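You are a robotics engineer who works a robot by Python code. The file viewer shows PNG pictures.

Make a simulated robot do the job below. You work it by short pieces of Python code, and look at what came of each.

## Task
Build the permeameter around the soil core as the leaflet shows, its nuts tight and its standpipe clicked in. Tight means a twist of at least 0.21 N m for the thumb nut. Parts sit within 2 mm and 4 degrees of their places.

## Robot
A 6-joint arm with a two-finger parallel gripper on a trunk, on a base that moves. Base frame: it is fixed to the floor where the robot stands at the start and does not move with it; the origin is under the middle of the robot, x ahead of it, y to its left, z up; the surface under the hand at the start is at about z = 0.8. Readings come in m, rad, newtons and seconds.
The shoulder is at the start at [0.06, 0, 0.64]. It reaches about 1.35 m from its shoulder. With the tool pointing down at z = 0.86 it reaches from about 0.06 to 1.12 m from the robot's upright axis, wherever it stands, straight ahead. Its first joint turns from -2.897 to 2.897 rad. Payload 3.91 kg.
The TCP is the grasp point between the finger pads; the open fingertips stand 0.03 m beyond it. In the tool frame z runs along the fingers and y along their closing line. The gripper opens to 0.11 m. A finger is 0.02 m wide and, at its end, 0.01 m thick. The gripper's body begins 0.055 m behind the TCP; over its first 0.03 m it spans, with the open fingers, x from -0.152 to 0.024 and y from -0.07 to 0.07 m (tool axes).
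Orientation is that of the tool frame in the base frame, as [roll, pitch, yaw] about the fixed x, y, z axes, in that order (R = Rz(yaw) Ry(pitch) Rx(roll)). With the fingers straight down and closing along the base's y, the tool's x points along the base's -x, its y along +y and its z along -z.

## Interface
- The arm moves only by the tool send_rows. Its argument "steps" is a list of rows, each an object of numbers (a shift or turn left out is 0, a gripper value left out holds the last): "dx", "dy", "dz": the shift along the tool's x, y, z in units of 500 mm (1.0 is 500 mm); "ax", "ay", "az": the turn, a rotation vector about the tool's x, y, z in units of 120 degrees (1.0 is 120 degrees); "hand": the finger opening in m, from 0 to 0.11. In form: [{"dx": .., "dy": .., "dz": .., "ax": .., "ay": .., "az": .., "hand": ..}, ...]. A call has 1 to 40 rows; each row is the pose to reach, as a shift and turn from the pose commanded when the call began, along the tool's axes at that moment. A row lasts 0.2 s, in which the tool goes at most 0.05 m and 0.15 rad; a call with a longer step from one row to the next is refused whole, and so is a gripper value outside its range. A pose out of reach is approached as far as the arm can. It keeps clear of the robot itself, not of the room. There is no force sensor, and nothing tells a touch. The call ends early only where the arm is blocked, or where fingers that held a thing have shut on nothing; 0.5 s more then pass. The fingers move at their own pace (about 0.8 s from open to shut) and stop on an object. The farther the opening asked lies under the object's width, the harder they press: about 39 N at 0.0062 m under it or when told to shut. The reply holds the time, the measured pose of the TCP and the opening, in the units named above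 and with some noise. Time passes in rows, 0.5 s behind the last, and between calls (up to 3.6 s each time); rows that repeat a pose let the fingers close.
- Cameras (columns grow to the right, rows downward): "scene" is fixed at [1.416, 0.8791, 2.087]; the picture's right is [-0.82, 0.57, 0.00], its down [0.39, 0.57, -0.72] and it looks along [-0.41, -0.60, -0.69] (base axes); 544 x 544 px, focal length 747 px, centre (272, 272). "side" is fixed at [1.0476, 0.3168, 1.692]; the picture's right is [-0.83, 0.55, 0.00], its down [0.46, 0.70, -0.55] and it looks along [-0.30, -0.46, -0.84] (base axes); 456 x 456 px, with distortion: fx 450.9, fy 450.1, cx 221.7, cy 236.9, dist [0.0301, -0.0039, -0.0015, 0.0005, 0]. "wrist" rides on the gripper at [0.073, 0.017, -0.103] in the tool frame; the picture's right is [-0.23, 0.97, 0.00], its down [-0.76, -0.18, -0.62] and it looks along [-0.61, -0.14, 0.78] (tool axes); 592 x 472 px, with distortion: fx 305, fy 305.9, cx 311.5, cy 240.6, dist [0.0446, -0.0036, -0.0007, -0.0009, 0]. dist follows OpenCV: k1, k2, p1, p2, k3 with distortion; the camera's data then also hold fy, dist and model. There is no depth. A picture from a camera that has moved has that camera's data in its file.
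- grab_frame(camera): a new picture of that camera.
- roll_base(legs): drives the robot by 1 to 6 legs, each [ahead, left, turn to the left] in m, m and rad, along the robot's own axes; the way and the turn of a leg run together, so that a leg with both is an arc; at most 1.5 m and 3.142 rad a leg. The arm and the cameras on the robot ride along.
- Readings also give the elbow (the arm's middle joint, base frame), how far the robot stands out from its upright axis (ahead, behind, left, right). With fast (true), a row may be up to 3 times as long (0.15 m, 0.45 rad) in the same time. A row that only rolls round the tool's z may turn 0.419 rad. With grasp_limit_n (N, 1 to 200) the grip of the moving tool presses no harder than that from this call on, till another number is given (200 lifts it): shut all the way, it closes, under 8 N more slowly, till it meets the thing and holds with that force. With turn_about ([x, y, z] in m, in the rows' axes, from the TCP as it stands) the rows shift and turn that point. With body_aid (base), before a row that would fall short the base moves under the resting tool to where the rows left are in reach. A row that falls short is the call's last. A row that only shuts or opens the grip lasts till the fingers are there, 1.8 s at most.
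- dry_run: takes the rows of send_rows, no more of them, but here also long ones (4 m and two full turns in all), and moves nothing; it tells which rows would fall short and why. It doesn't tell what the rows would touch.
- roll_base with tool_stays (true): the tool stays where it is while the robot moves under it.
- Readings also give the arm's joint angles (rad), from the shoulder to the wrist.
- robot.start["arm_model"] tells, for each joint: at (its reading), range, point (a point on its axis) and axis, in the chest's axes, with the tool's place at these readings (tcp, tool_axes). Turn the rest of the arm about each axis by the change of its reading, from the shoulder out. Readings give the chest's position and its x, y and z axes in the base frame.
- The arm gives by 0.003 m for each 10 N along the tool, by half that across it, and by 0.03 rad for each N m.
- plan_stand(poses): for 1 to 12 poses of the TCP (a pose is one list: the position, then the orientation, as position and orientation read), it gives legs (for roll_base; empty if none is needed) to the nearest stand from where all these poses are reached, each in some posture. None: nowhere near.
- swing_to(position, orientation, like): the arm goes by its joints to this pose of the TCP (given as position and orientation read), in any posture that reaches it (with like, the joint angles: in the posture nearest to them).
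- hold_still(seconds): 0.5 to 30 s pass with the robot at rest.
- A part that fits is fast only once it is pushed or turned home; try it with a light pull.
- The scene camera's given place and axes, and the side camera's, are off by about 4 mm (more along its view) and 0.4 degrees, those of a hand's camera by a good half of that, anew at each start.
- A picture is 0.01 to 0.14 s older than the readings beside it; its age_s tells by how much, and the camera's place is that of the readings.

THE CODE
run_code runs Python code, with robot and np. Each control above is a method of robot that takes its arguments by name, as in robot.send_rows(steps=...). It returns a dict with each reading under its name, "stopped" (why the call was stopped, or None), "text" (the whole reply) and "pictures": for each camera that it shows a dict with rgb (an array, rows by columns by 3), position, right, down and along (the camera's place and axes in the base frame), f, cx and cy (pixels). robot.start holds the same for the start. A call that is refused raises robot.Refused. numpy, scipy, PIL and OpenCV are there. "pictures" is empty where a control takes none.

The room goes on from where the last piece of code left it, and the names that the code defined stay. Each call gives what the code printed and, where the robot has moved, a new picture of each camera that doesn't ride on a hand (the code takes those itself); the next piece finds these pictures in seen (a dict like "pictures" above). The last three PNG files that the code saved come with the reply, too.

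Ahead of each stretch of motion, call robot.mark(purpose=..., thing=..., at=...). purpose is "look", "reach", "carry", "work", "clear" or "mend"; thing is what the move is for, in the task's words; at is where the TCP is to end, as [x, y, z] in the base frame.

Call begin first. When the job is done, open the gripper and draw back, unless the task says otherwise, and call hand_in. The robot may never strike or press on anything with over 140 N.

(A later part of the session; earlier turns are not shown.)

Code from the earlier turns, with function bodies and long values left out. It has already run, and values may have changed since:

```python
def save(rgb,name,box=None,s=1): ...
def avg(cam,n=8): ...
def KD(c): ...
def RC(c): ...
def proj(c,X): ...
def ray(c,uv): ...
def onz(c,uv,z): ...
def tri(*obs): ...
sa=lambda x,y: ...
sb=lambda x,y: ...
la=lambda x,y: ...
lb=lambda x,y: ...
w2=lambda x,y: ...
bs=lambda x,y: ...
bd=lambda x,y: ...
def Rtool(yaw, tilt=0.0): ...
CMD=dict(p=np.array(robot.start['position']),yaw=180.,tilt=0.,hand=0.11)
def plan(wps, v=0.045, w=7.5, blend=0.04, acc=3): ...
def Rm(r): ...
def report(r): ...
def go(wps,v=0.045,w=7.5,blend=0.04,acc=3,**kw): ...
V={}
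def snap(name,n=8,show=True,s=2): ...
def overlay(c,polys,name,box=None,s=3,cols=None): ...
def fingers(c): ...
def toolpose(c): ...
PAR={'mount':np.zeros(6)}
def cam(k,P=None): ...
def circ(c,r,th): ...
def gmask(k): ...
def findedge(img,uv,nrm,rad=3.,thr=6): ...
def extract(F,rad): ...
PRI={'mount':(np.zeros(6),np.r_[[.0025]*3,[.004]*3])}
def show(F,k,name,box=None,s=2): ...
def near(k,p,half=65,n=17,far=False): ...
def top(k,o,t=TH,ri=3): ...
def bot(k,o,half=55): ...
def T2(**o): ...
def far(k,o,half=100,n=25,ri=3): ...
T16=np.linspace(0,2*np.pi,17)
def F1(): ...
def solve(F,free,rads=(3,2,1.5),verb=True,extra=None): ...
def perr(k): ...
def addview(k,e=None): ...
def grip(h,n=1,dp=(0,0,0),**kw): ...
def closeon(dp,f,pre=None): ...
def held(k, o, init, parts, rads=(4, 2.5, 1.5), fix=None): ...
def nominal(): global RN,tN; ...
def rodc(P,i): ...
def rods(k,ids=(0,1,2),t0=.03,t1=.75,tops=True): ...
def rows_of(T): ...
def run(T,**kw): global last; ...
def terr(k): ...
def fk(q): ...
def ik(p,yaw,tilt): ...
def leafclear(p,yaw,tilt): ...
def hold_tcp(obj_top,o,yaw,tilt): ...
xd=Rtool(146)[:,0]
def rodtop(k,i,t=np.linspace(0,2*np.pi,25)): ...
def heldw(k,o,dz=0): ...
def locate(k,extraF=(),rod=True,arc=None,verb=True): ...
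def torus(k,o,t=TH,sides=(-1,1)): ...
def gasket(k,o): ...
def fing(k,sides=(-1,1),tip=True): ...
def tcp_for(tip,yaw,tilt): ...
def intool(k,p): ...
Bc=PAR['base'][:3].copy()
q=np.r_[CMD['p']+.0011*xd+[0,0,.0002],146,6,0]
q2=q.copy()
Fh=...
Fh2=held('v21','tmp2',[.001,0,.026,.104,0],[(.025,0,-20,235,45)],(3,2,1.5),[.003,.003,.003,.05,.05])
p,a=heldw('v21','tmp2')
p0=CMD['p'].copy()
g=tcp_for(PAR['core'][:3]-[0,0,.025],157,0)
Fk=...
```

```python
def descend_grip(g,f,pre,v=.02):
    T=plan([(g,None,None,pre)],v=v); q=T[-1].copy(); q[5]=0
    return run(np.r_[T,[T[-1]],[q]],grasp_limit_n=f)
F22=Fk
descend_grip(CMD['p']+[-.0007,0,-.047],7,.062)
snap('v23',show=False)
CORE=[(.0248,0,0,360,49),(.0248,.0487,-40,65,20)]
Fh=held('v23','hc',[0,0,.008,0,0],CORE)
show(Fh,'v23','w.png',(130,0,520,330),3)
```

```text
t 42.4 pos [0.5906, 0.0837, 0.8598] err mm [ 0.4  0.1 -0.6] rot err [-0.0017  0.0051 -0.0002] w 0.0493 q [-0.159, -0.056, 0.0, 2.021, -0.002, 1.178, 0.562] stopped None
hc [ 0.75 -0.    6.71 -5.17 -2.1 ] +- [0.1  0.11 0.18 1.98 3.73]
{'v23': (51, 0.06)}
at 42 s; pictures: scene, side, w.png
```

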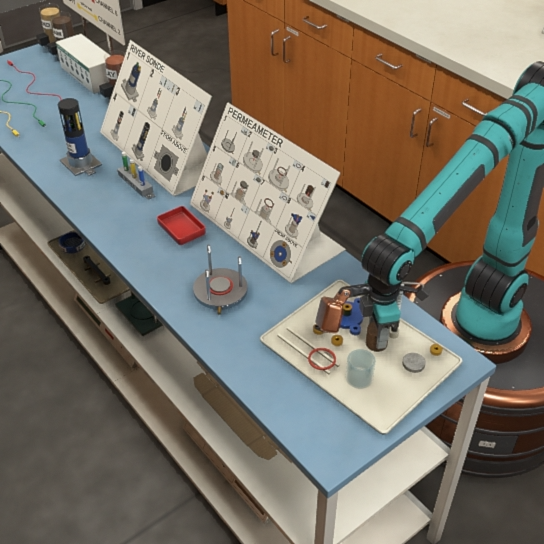

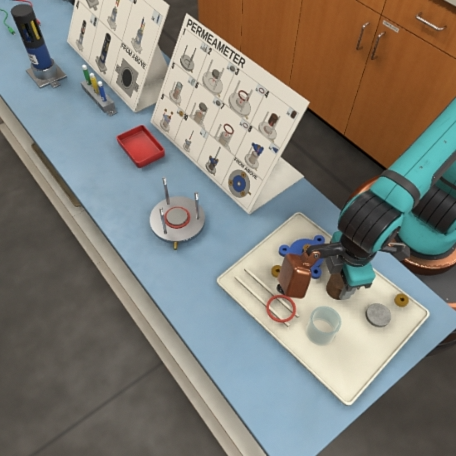

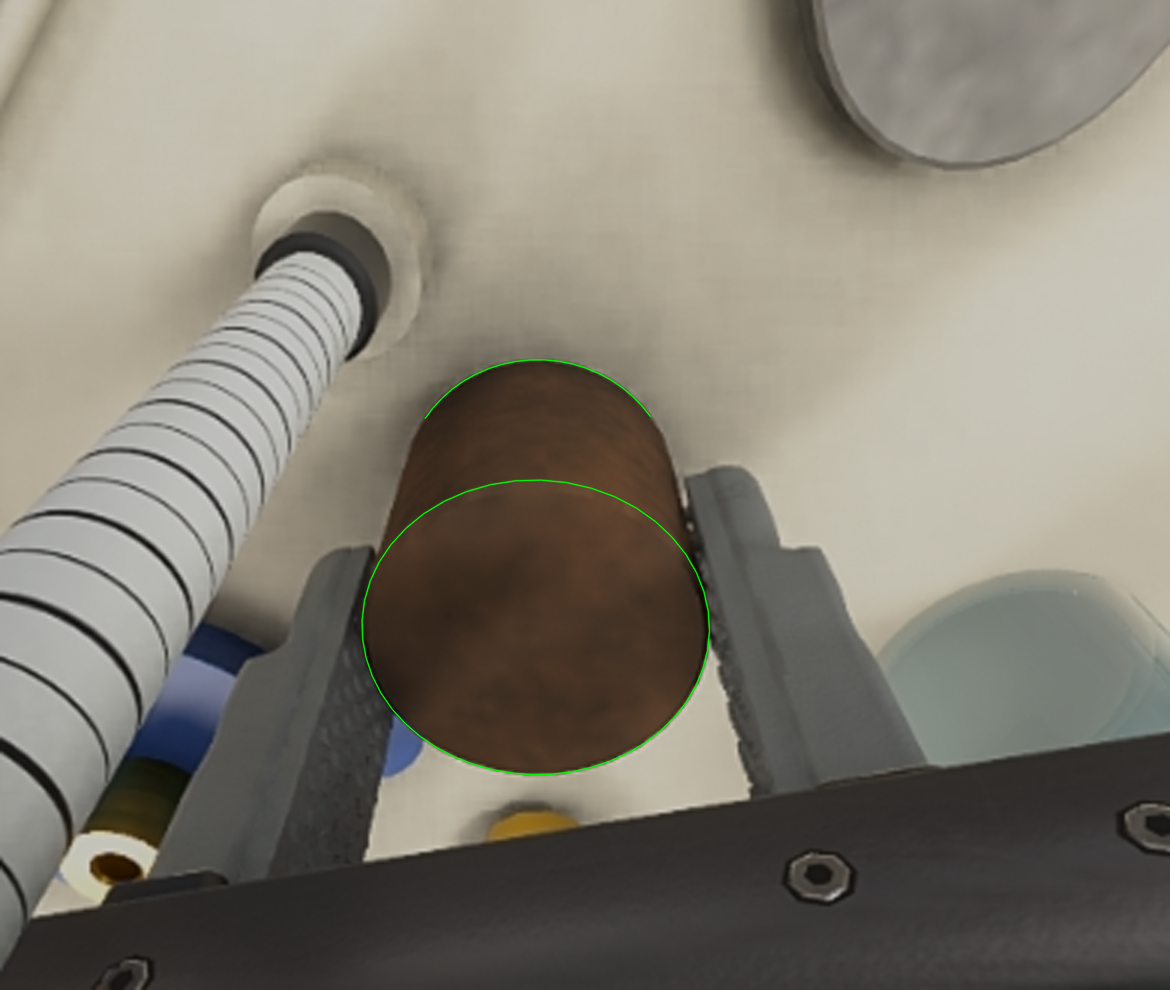

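```python
h=hold_tcp(PAR['st1'][:3]+[0,0,.0487],'hc',146,0)
robot.mark(purpose='carry',thing='soil core',at=h.tolist())
z0=PAR['hc'].copy()
go([(CMD['p']+[0.002,0,.04],),(CMD['p']+[.012,-.012,.065],156)],v=.03,blend=.015,acc=2)
snap('v24',show=False); Fh=held('v24','hc',PAR['hc'],CORE)
if np.abs(PAR['hc'][:3]-z0[:3]).max()<.0008:
    EB=np.array([.0008,0,0]); h=hold_tcp(PAR['st1'][:3]+[0,0,.0487+.008],'hc',146,0)-EB
    go([([.68,-.07,.985],152),([h[0],h[1],1.015],146),(h,)],v=.035,blend=.03)
    snap('v25',show=False); Fk=locate('v25',arc=(20,260)); Fh=held('v25','hc',PAR['hc'],CORE)
    p,a=heldw('v25','hc',.0487); print('core bottom - stone top',((p-PAR['st1'][:3])*1e3).round(2),a)
    show(Fh+Fk+[top('v25','st1')],'v25','w.png',(130,0,520,330),3.5)
```

```text
t 43.7 pos [0.6045, 0.0713, 0.9238] err mm [ 2.3 -0.3 -1.6] rot err [-0.0021  0.0042 -0.0017] w 0.0493 q [-0.131, -0.066, 0.0, 1.909, -0.002, 1.302, 0.553] stopped None
hc [ 0.77  0.08  6.67 -6.12  0.03] +- [0.11 0.1  0.2  1.97 3.39]
{'v24': (51, 0.09)}
t 48.3 pos [0.7882, -0.269, 0.8836] err mm [-0.   2.1 -0.5] rot err [ 0.0016  0.0013 -0.0012] w 0.0493 q [0.356, 0.321, 0.0, 1.51, 0.0, 1.307, 0.241] stopped None
e_v25 [ 1.45  1.   -1.39  0.84  0.66 -0.94] +- [0.1  0.14 0.19 1.78 1.33 1.63]
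{'v25': (70, 0.12)}
v25 tip err mm [ 0.41  0.33 -1.27] rot [ 0.0016 -0.0005 -0.0031]
hc [ 0.9   0.09  6.44 -1.06  0.86] +- [0.11 0.09 0.19 2.15 3.73]
{'v25': (51, 0.09)}
core bottom - stone top [-0.46  0.39  6.96] [ 0.0009  0.0003 -1.    ]
at 48 s; pictures: scene, side, w.png
```

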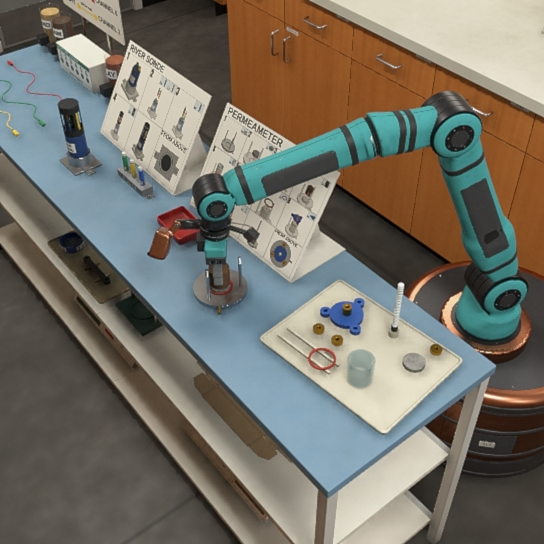

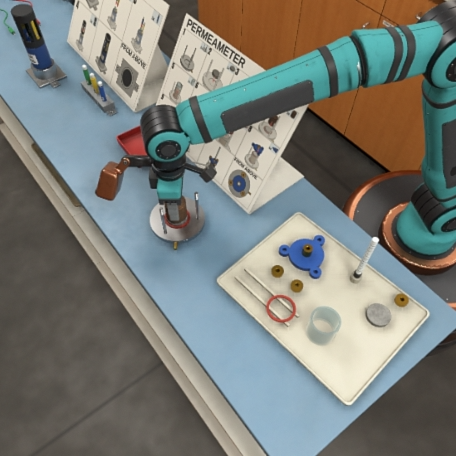

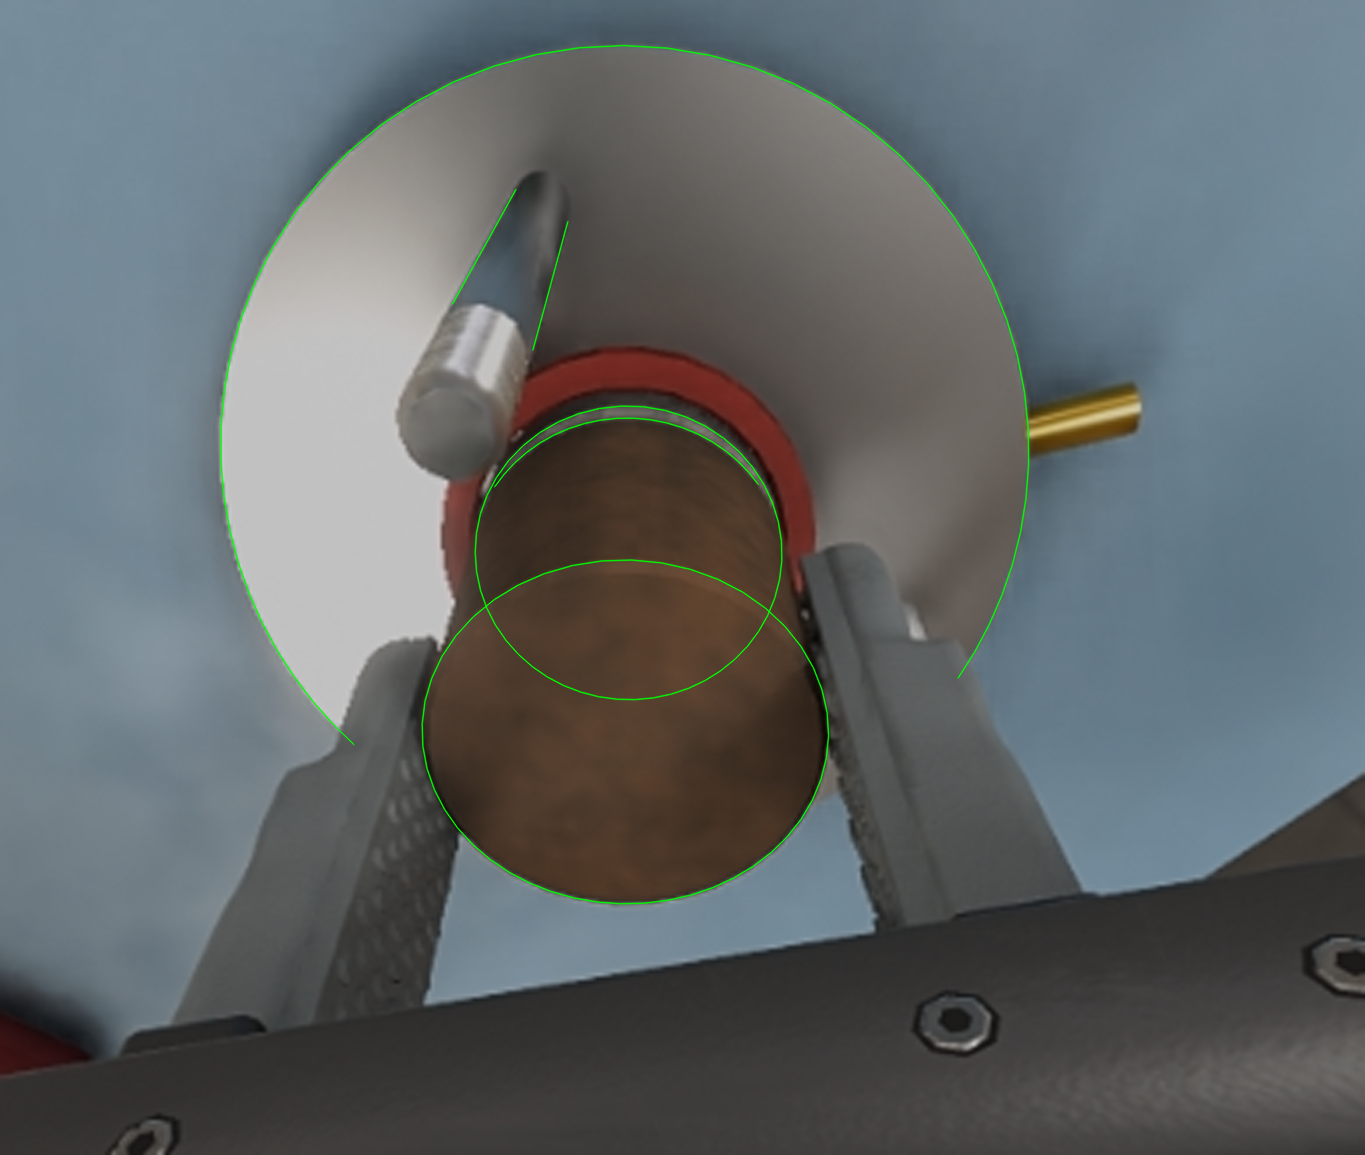

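```python
go([(CMD['p']+[.0001,-.0004,-.0062],)],v=.004,acc=2)
snap('v26',show=False); Fk=locate('v26',arc=(20,260)); Fh=held('v26','hc',PAR['hc'],CORE)
p,a=heldw('v26','hc',.0487); print('core bottom - stone top',((p-PAR['st1'][:3])*1e3).round(2),a)
save(V['v26']['rgb'],'w.png',(200,70,420,280),5)
```

```text
t 49.0 pos [0.7893, -0.2695, 0.8785] err mm [1.  2.  0.6] rot err [ 0.0016  0.0013 -0.0012] w 0.0493 q [0.354, 0.323, 0.0, 1.515, 0.0, 1.3, 0.241] stopped None
e_v26 [ 0.98  0.04 -0.4   0.58  0.48 -0.41] +- [0.08 0.13 0.19 1.77 1.2  1.67]
{'v26': (70, 0.14)}
v26 tip err mm [0.83 0.96 0.2 ] rot [ 0.0019  0.001  -0.0024]
hc [ 0.75  0.05  6.69 -5.62  1.27] +- [0.1  0.09 0.18 1.96 3.58]
{'v26': (53, 0.08)}
core bottom - stone top [0.3  0.37 1.99] [ 0.0029 -0.0023 -1.    ]
at 49 s; pictures: scene, side, w.png
```

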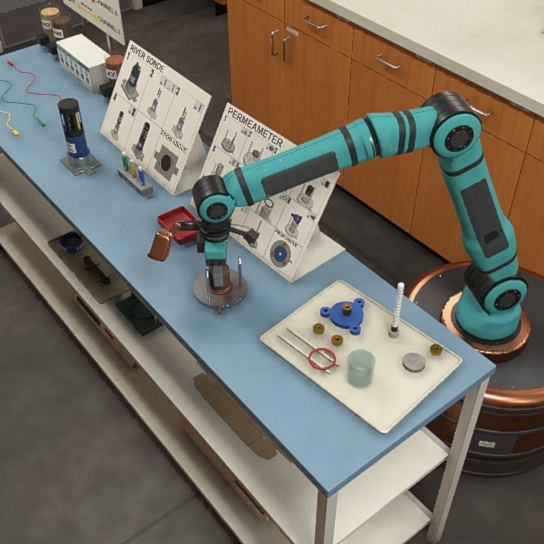

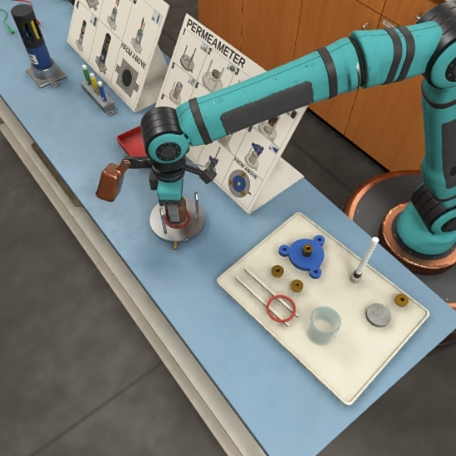

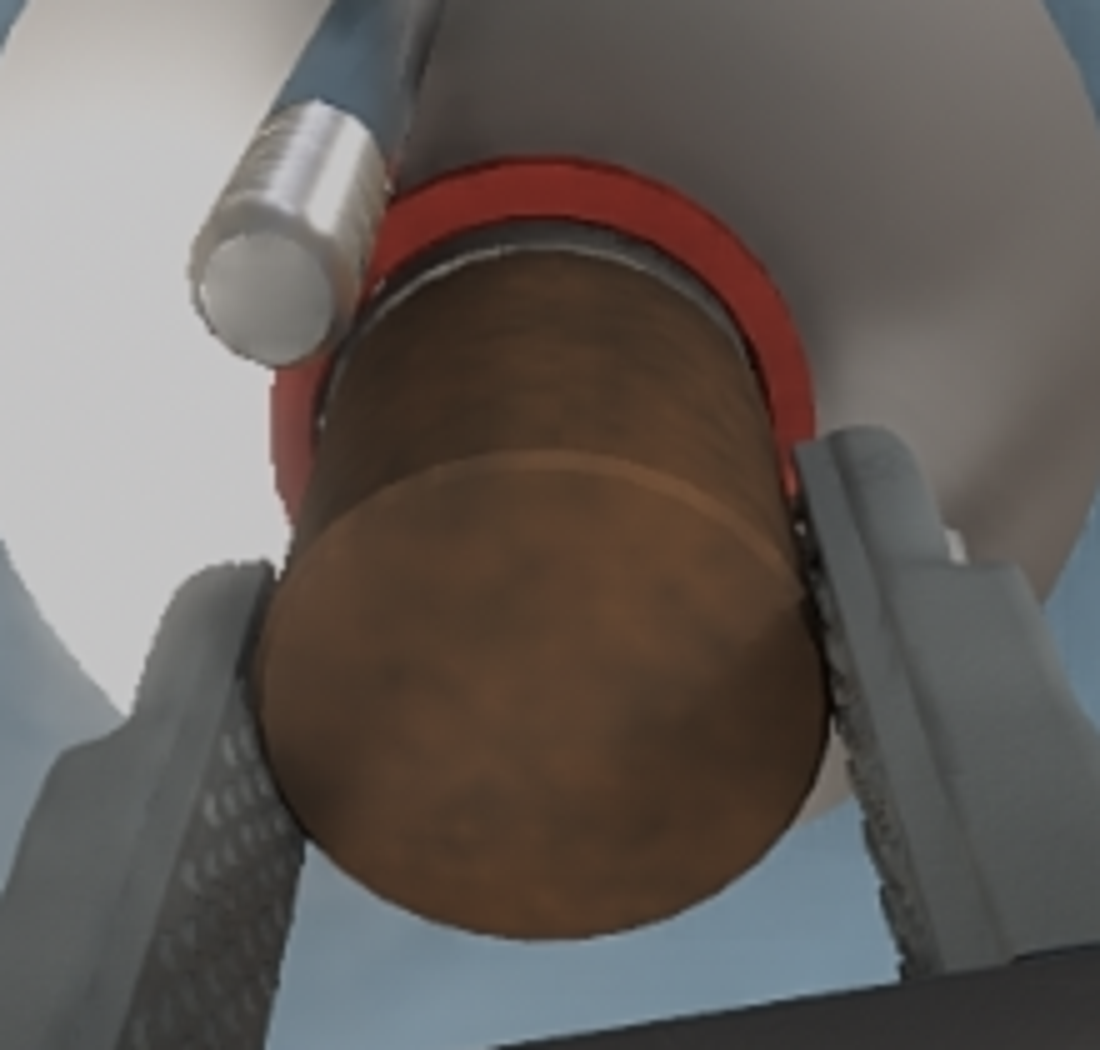

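```python
robot.mark(purpose='clear',thing='soil core',at=(CMD['p']+[0,0,.1]).tolist())
q=np.r_[CMD['p']+[-.0005,-.0004,-.0007],146,0,0]; q2=q.copy(); q2[5]=.07
run(np.array([q,q2]))
snap('v27',show=False); Fk=locate('v27',arc=(20,260))
PAR['core2']=np.r_[Bc[:2],Bc[2]+.058,.0248,.0487]; PRI['core2']=(PAR['core2'].copy(),np.array([.01,.01,.01,.00005,.0002]))
Fc=[top('v27','core2'),bot('v27','core2',40)]; solve(Fc,['core2'],(4,2,1.5)); print((PAR['core2'][:3]-Bc)*1e3)
show(Fc+Fk,'v27','w.png',(170,0,450,300),3.5)
```

```text
t 50.1 pos [0.7894, -0.2708, 0.8765] err mm [ 1.6  1.1 -0.7] rot err [ 0.0027  0.003  -0.0012] w 0.0694 q [0.354, 0.325, 0.0, 1.517, 0.0, 1.299, 0.241] stopped None
e_v27 [ 1.55 -0.67  0.31 -0.1   0.86 -0.73] +- [0.08 0.14 0.23 1.84 1.28 1.65]
{'v27': (65, 0.18)}
v27 tip err mm [ 1.52  1.05 -0.87] rot [ 0.0015  0.0027 -0.0026]
core2 [ 788.78 -270.1   871.33   24.82   48.56] +- [0.12 0.12 0.25 0.05 0.18]
{'v27': (63, 0.13)}
[ 0.889  0.603 58.518]
at 50 s; pictures: scene, side, w.png
```

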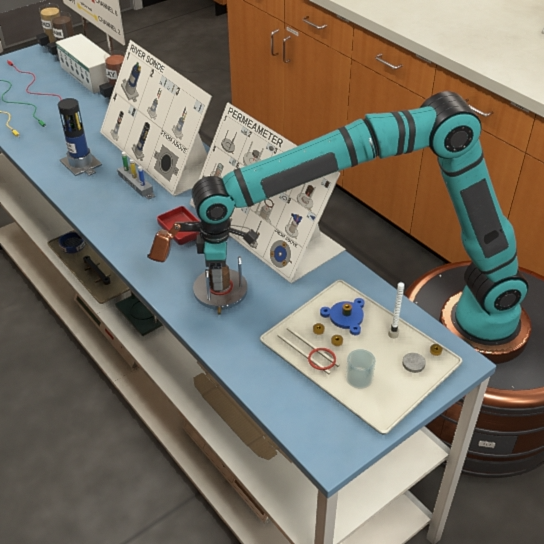

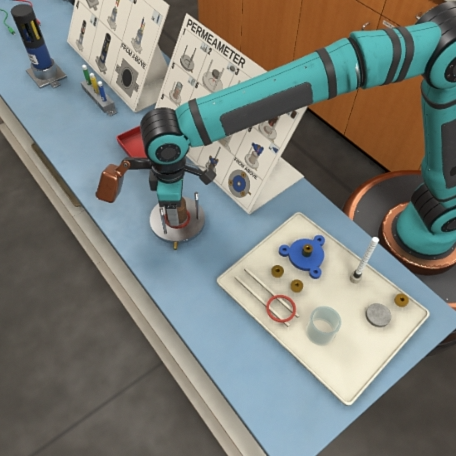

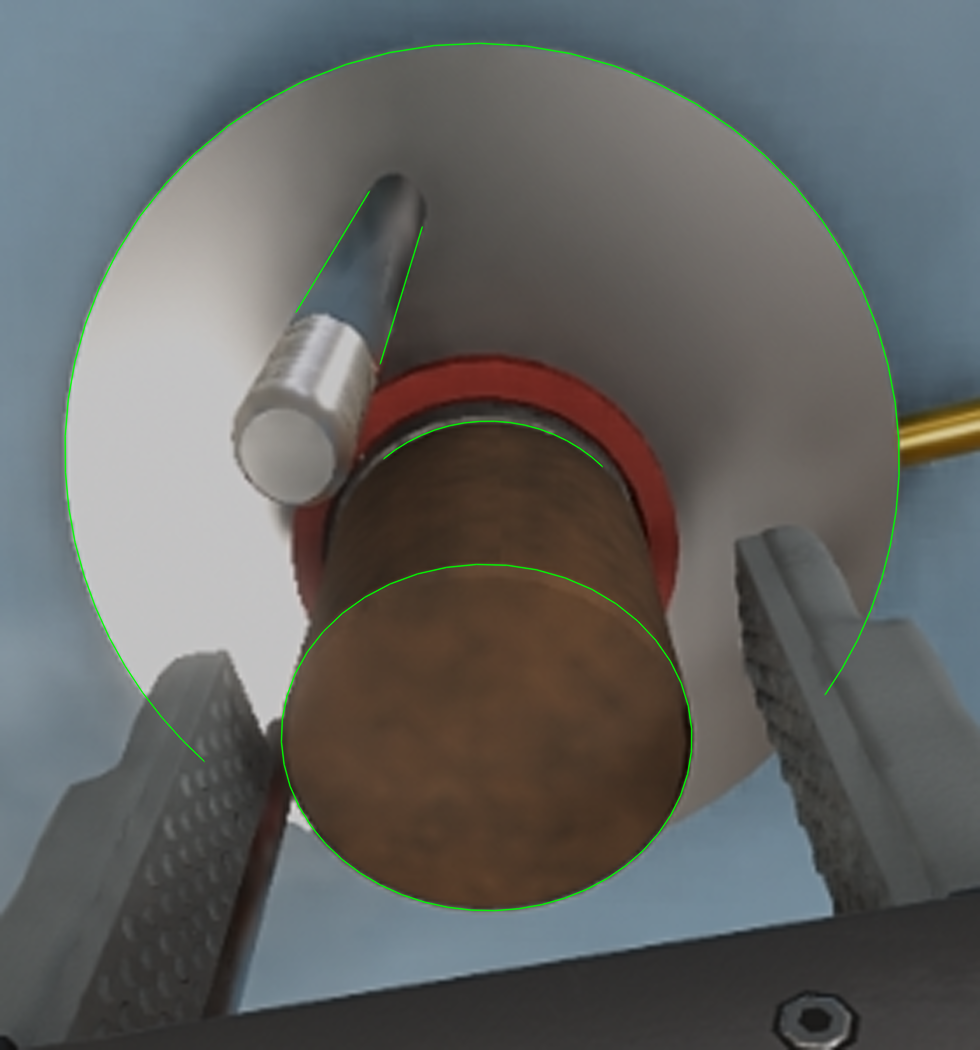

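```python
p0=CMD['p'].copy(); g=tcp_for(PAR['tube'][:3]-[0,0,.027],146,0)
robot.mark(purpose='reach',thing='clear cell tube',at=g.tolist())
go([(p0+[0,0,.11],),(g+[0,0,.11],146,0,.082),(g+[0,0,.045],)],v=.045,blend=.035)
snap('v28',show=False); addview('v28')
Fk=[far('v28','tube',90),bot('v28','tube',60),top('v28','tube',near('v28',PAR['tube'],60),5)]+gasket('v28','ring2')+[top('v28','nut2',T16,5),top('v28','lugC',T16,5),top('v28','port',T16)]
solve(Fk,['e_v28'],(4,3,2,1.5)); terr('v28'); print(intool('v28',PAR['tube'])); F28=Fk
show(Fk,'v28','w.png',(0,0,592,330),2.5); save(V['v28']['rgb'],'a.png',(230,70,390,240),7)
```

```text
t 54.2 pos [0.686, 0.1391, 0.9123] err mm [ 0.7  1.9 -0.4] rot err [ 0.0041 -0.0004 -0.0042] w 0.0828 q [-0.218, 0.087, 0.0, 1.761, 0.002, 1.286, 0.815] stopped None
e_v28 [-0.58  1.03  1.03 -0.25  1.12 -2.18] +- [0.12 0.1  0.19 1.02 1.02 0.75]
{'v28': (147, 0.15)}
v28 tip err mm [ 0.86  0.72 -0.13] rot [ 0.0015 -0.0028 -0.0057]
[ 0.0003 -0.0011  0.0501]
at 54 s; pictures: scene, side, w.png, a.png
```

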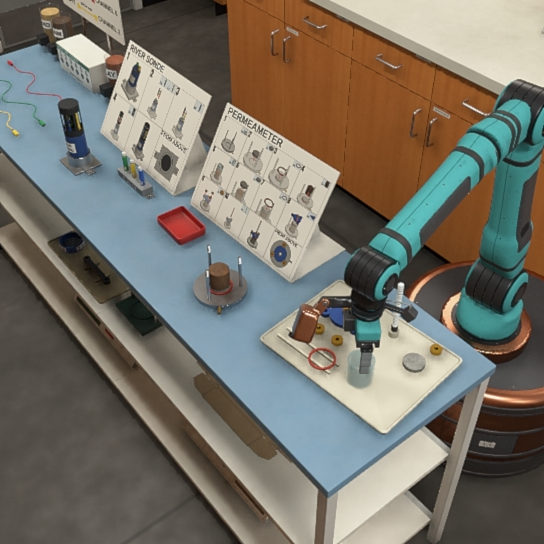

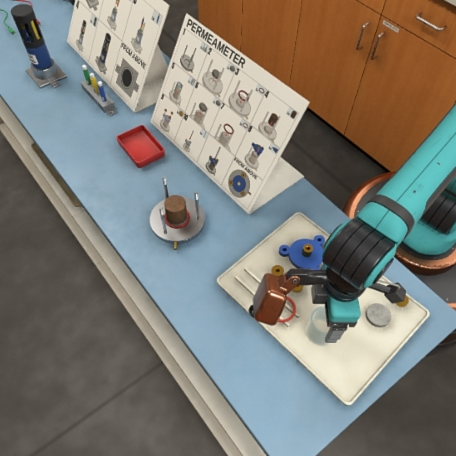

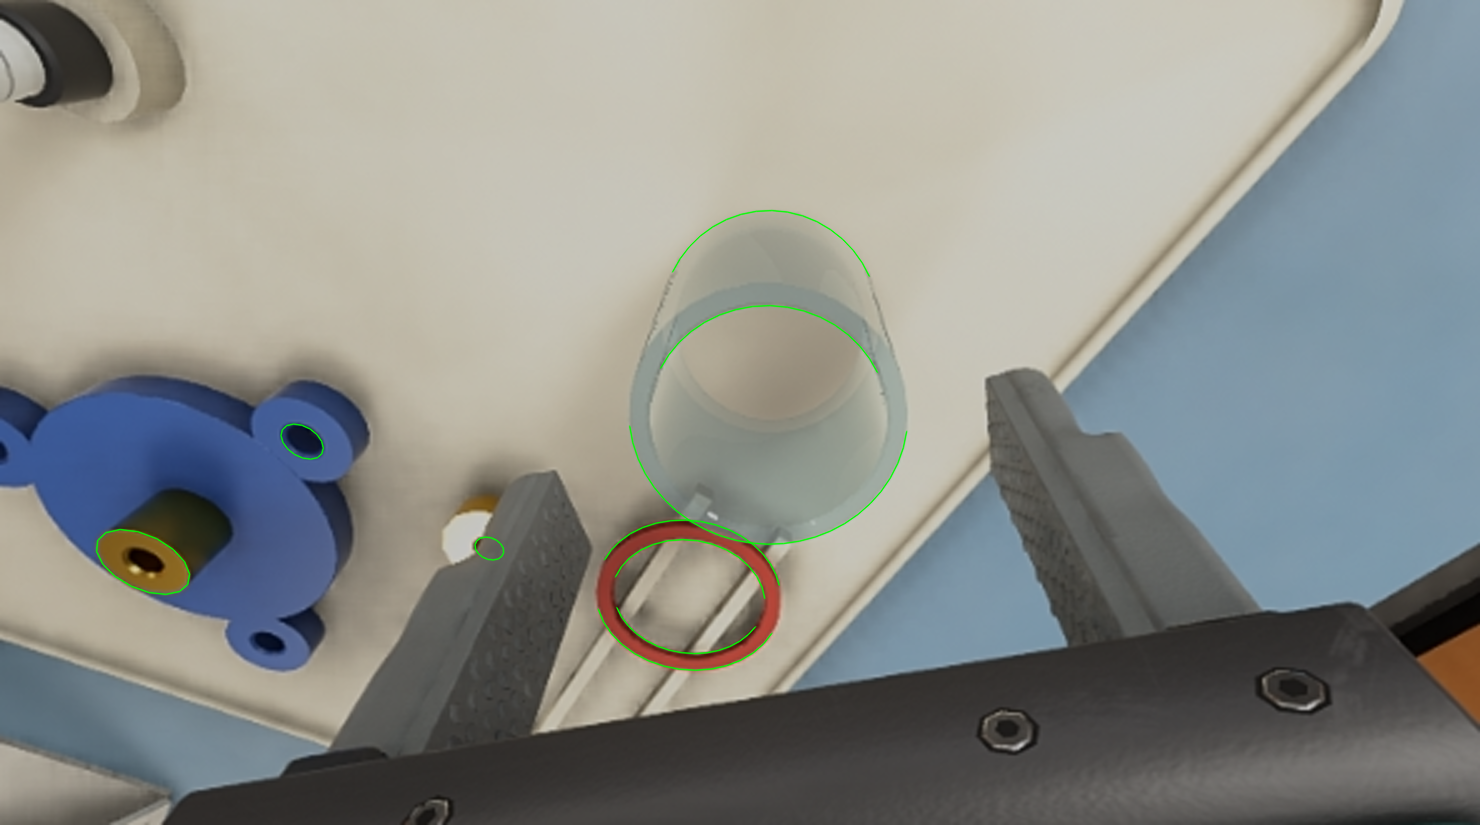

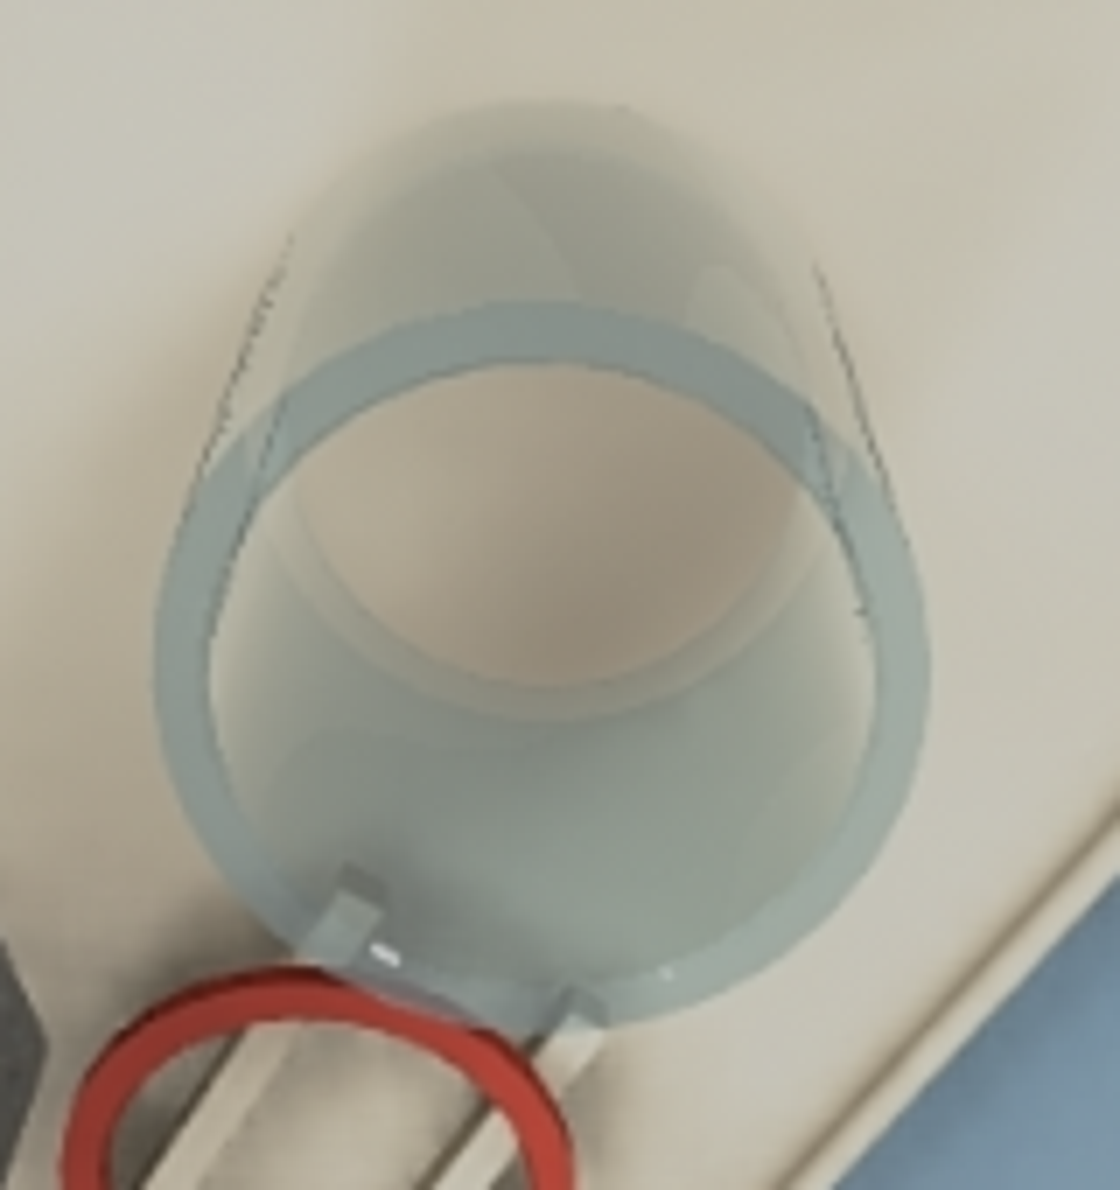

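```python
descend_grip(CMD['p']+[-.0008,-.0007,-.045],12,.072)
snap('v29',show=False)
TUBE=[(.030,0,0,360,49),(.0258,0,0,360,49),(.030,.0598,-40,65,16),(.0258,.0598,130,250,16)]
Fh=held('v29','ht',[0,0,.005,0,0],TUBE)
show(Fh,'v29','w.png',(200,80,420,290),5)
```

```text
t 57.2 pos [0.6852, 0.1373, 0.8673] err mm [ 0.7  0.8 -0.4] rot err [-0.0032  0.0034 -0.0052] w 0.0594 q [-0.218, 0.106, 0.0, 1.826, -0.003, 1.21, 0.817] stopped None
ht [ 0.8  -0.1   3.29  0.46 -4.28] +- [0.09 0.07 0.16 1.45 2.21]
{'v29': (92, 0.2)}
at 57 s; pictures: scene, side, w.png
```

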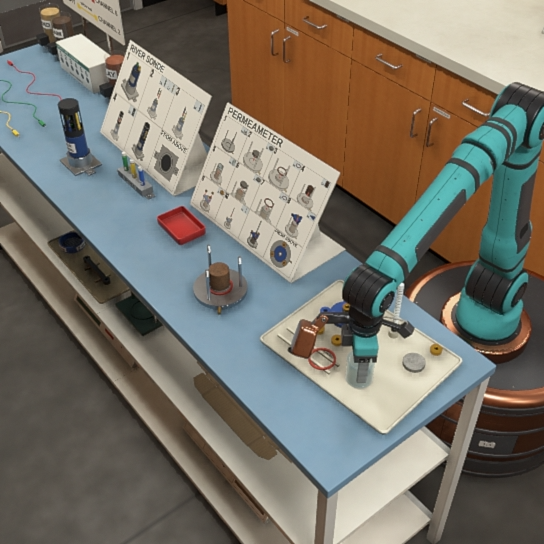

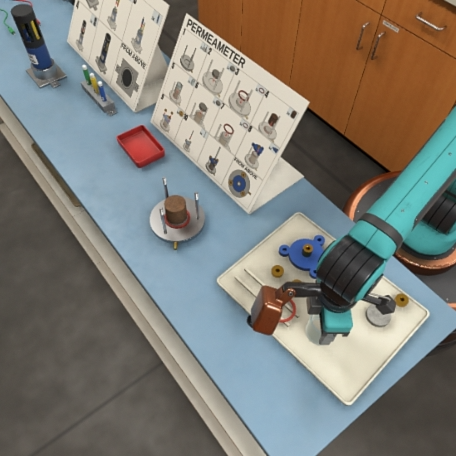

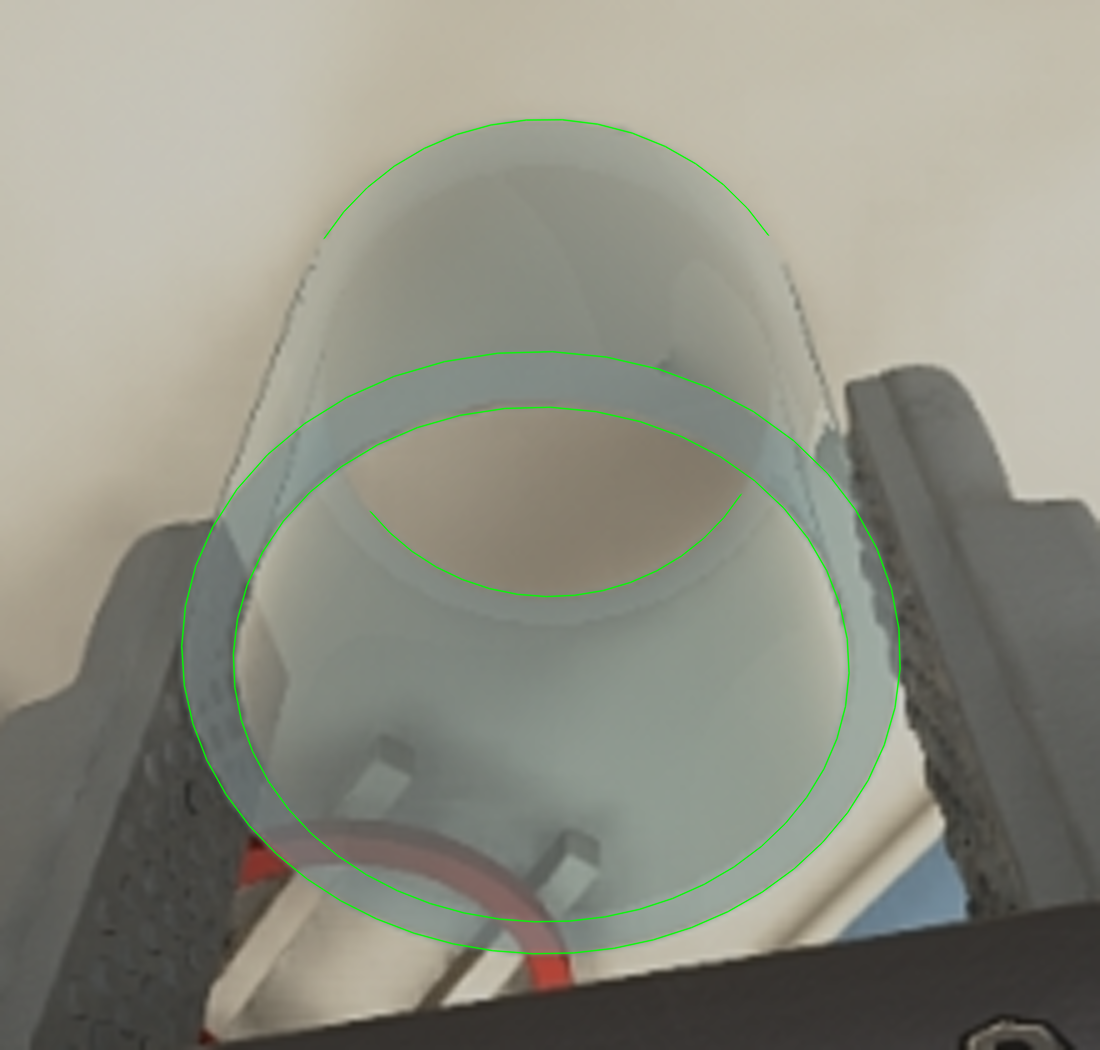

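```python
TUBE=[(.030,0,0,360,49),(.026,0,0,360,49),(.030,.060,-40,65,16),(.026,.060,130,250,16)]
Fh=held('v29','ht',PAR['ht'],TUBE)
robot.mark(purpose='carry',thing='clear cell tube',at=hold_tcp(Bc+[0,0,.063],'ht',146,0).tolist())
EB=np.array([.0007,.0004,-.0005]); h=hold_tcp(PAR['core2'][:3]+[0,0,.060+.008],'ht',146,0)-EB
go([(CMD['p']+[0,0,.10],),([h[0],h[1],1.02],),(h,)],v=.038,blend=.035)
snap('v30',show=False); Fk=locate('v30',arc=(0,280),extraF=[rodtop('v30',0)]); Fh=held('v30','ht',PAR['ht'],TUBE,(2,1.5))
p,a=heldw('v30','ht',.06); print('tube bottom - core top',((p-PAR['core2'][:3])*1e3).round(2),a)
show(Fh+Fk+[top('v30','core2')],'v30','w.png',(180,10,440,290),4.5); save(V['v30']['rgb'],'a.png',(180,10,440,290),4.5)
```

```text
ht [ 0.61 -0.18  3.4   2.68 -6.21] +- [0.09 0.07 0.15 1.46 2.16]
{'v29': (93, 0.17)}
t 62.1 pos [0.7893, -0.2706, 0.9418] err mm [ 0.6  0.1 -1.4] rot err [-0.0032  0.0034 -0.0052] w 0.0594 q [0.354, 0.311, 0.0, 1.414, -0.002, 1.412, 0.244] stopped None
e_v30 [ 0.72 -0.08 -0.55 -0.47  1.45 -1.02] +- [0.11 0.13 0.27 1.03 0.96 1.68]
{'v30': (89, 0.12)}
v30 tip err mm [ 1.77 -0.27 -0.99] rot [-0.0019  0.0007 -0.0048]
ht [ 0.73 -0.09  3.26  2.7  -3.02] +- [0.09 0.09 0.15 1.34 2.63]
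{'v30': (100, 0.27)}
tube bottom - core top [ 0.96 -0.35  7.65] [-0.0013  0.0021 -1.    ]
at 62 s; pictures: scene, side, w.png, a.png
```

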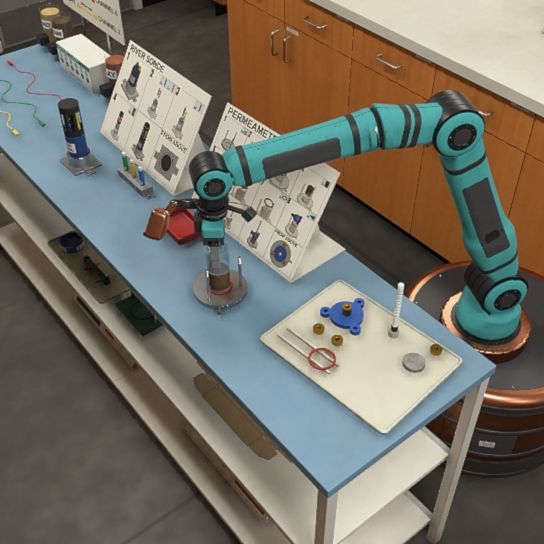

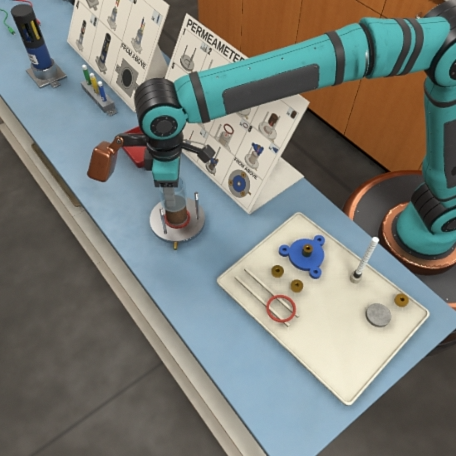

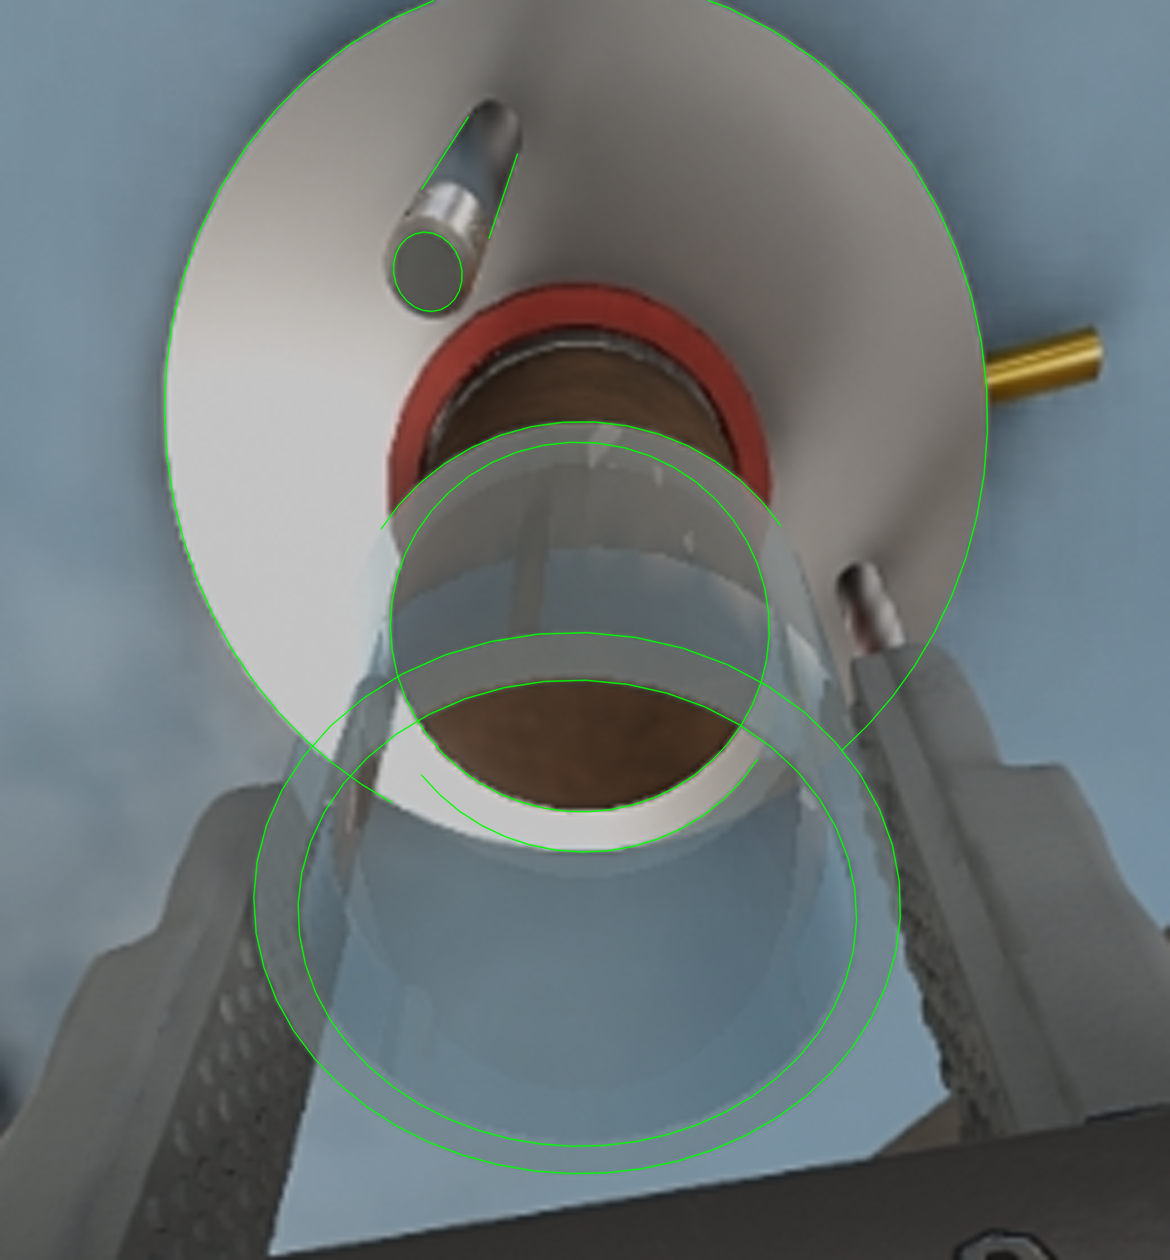

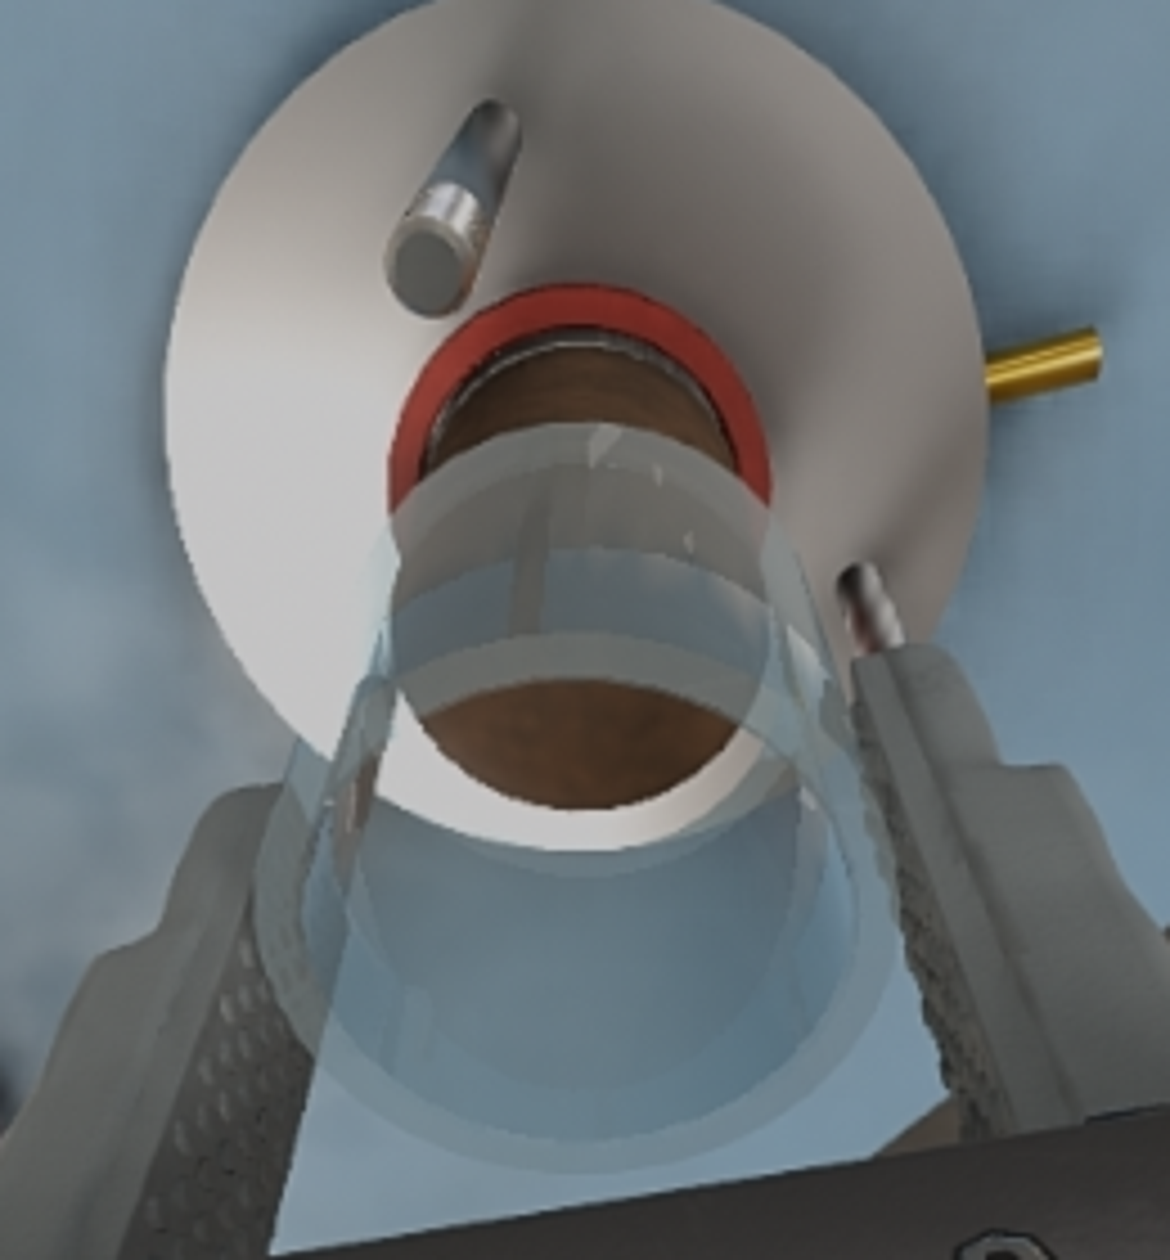

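```python
p0=CMD['p'].copy(); d=np.array([-.0012,.0001,0])
go([(p0+d+[0,0,-.004],),(p0+d+[0,0,-.014],)],v=.005,blend=.002,acc=2)
snap('v31',show=False); Fk=locate('v31',arc=(0,280),extraF=[rodtop('v31',0)]); Fh=held('v31','ht',PAR['ht'],TUBE[:3],(3,1.5))
p,a=heldw('v31','ht',.06); print('tube bottom - core top',((p-PAR['core2'][:3])*1e3).round(2),a)
show(Fh+Fk+[top('v31','core2')],'v31','w.png',(180,10,440,290),4)
```

```text
t 63.2 pos [0.7882, -0.27, 0.9296] err mm [0.7 0.6 0.4] rot err [-0.0021  0.0051 -0.0052] w 0.0594 q [0.354, 0.311, 0.0, 1.44, -0.002, 1.389, 0.243] stopped None
e_v31 [ 1.8   0.03 -0.12 -0.36  1.   -0.87] +- [0.09 0.12 0.25 1.   0.88 1.66]
{'v31': (91, 0.13)}
v31 tip err mm [ 1.44 -0.21 -0.36] rot [-0.0013  0.0018 -0.0049]
ht [ 0.77 -0.13  3.24  1.52 -4.98] +- [0.09 0.08 0.15 1.65 2.94]
{'v31': (86, 0.25)}
tube bottom - core top [-0.53 -0.12 -5.7 ] [-0.0002  0.0036 -1.    ]
at 63 s; pictures: scene, side, w.png
```

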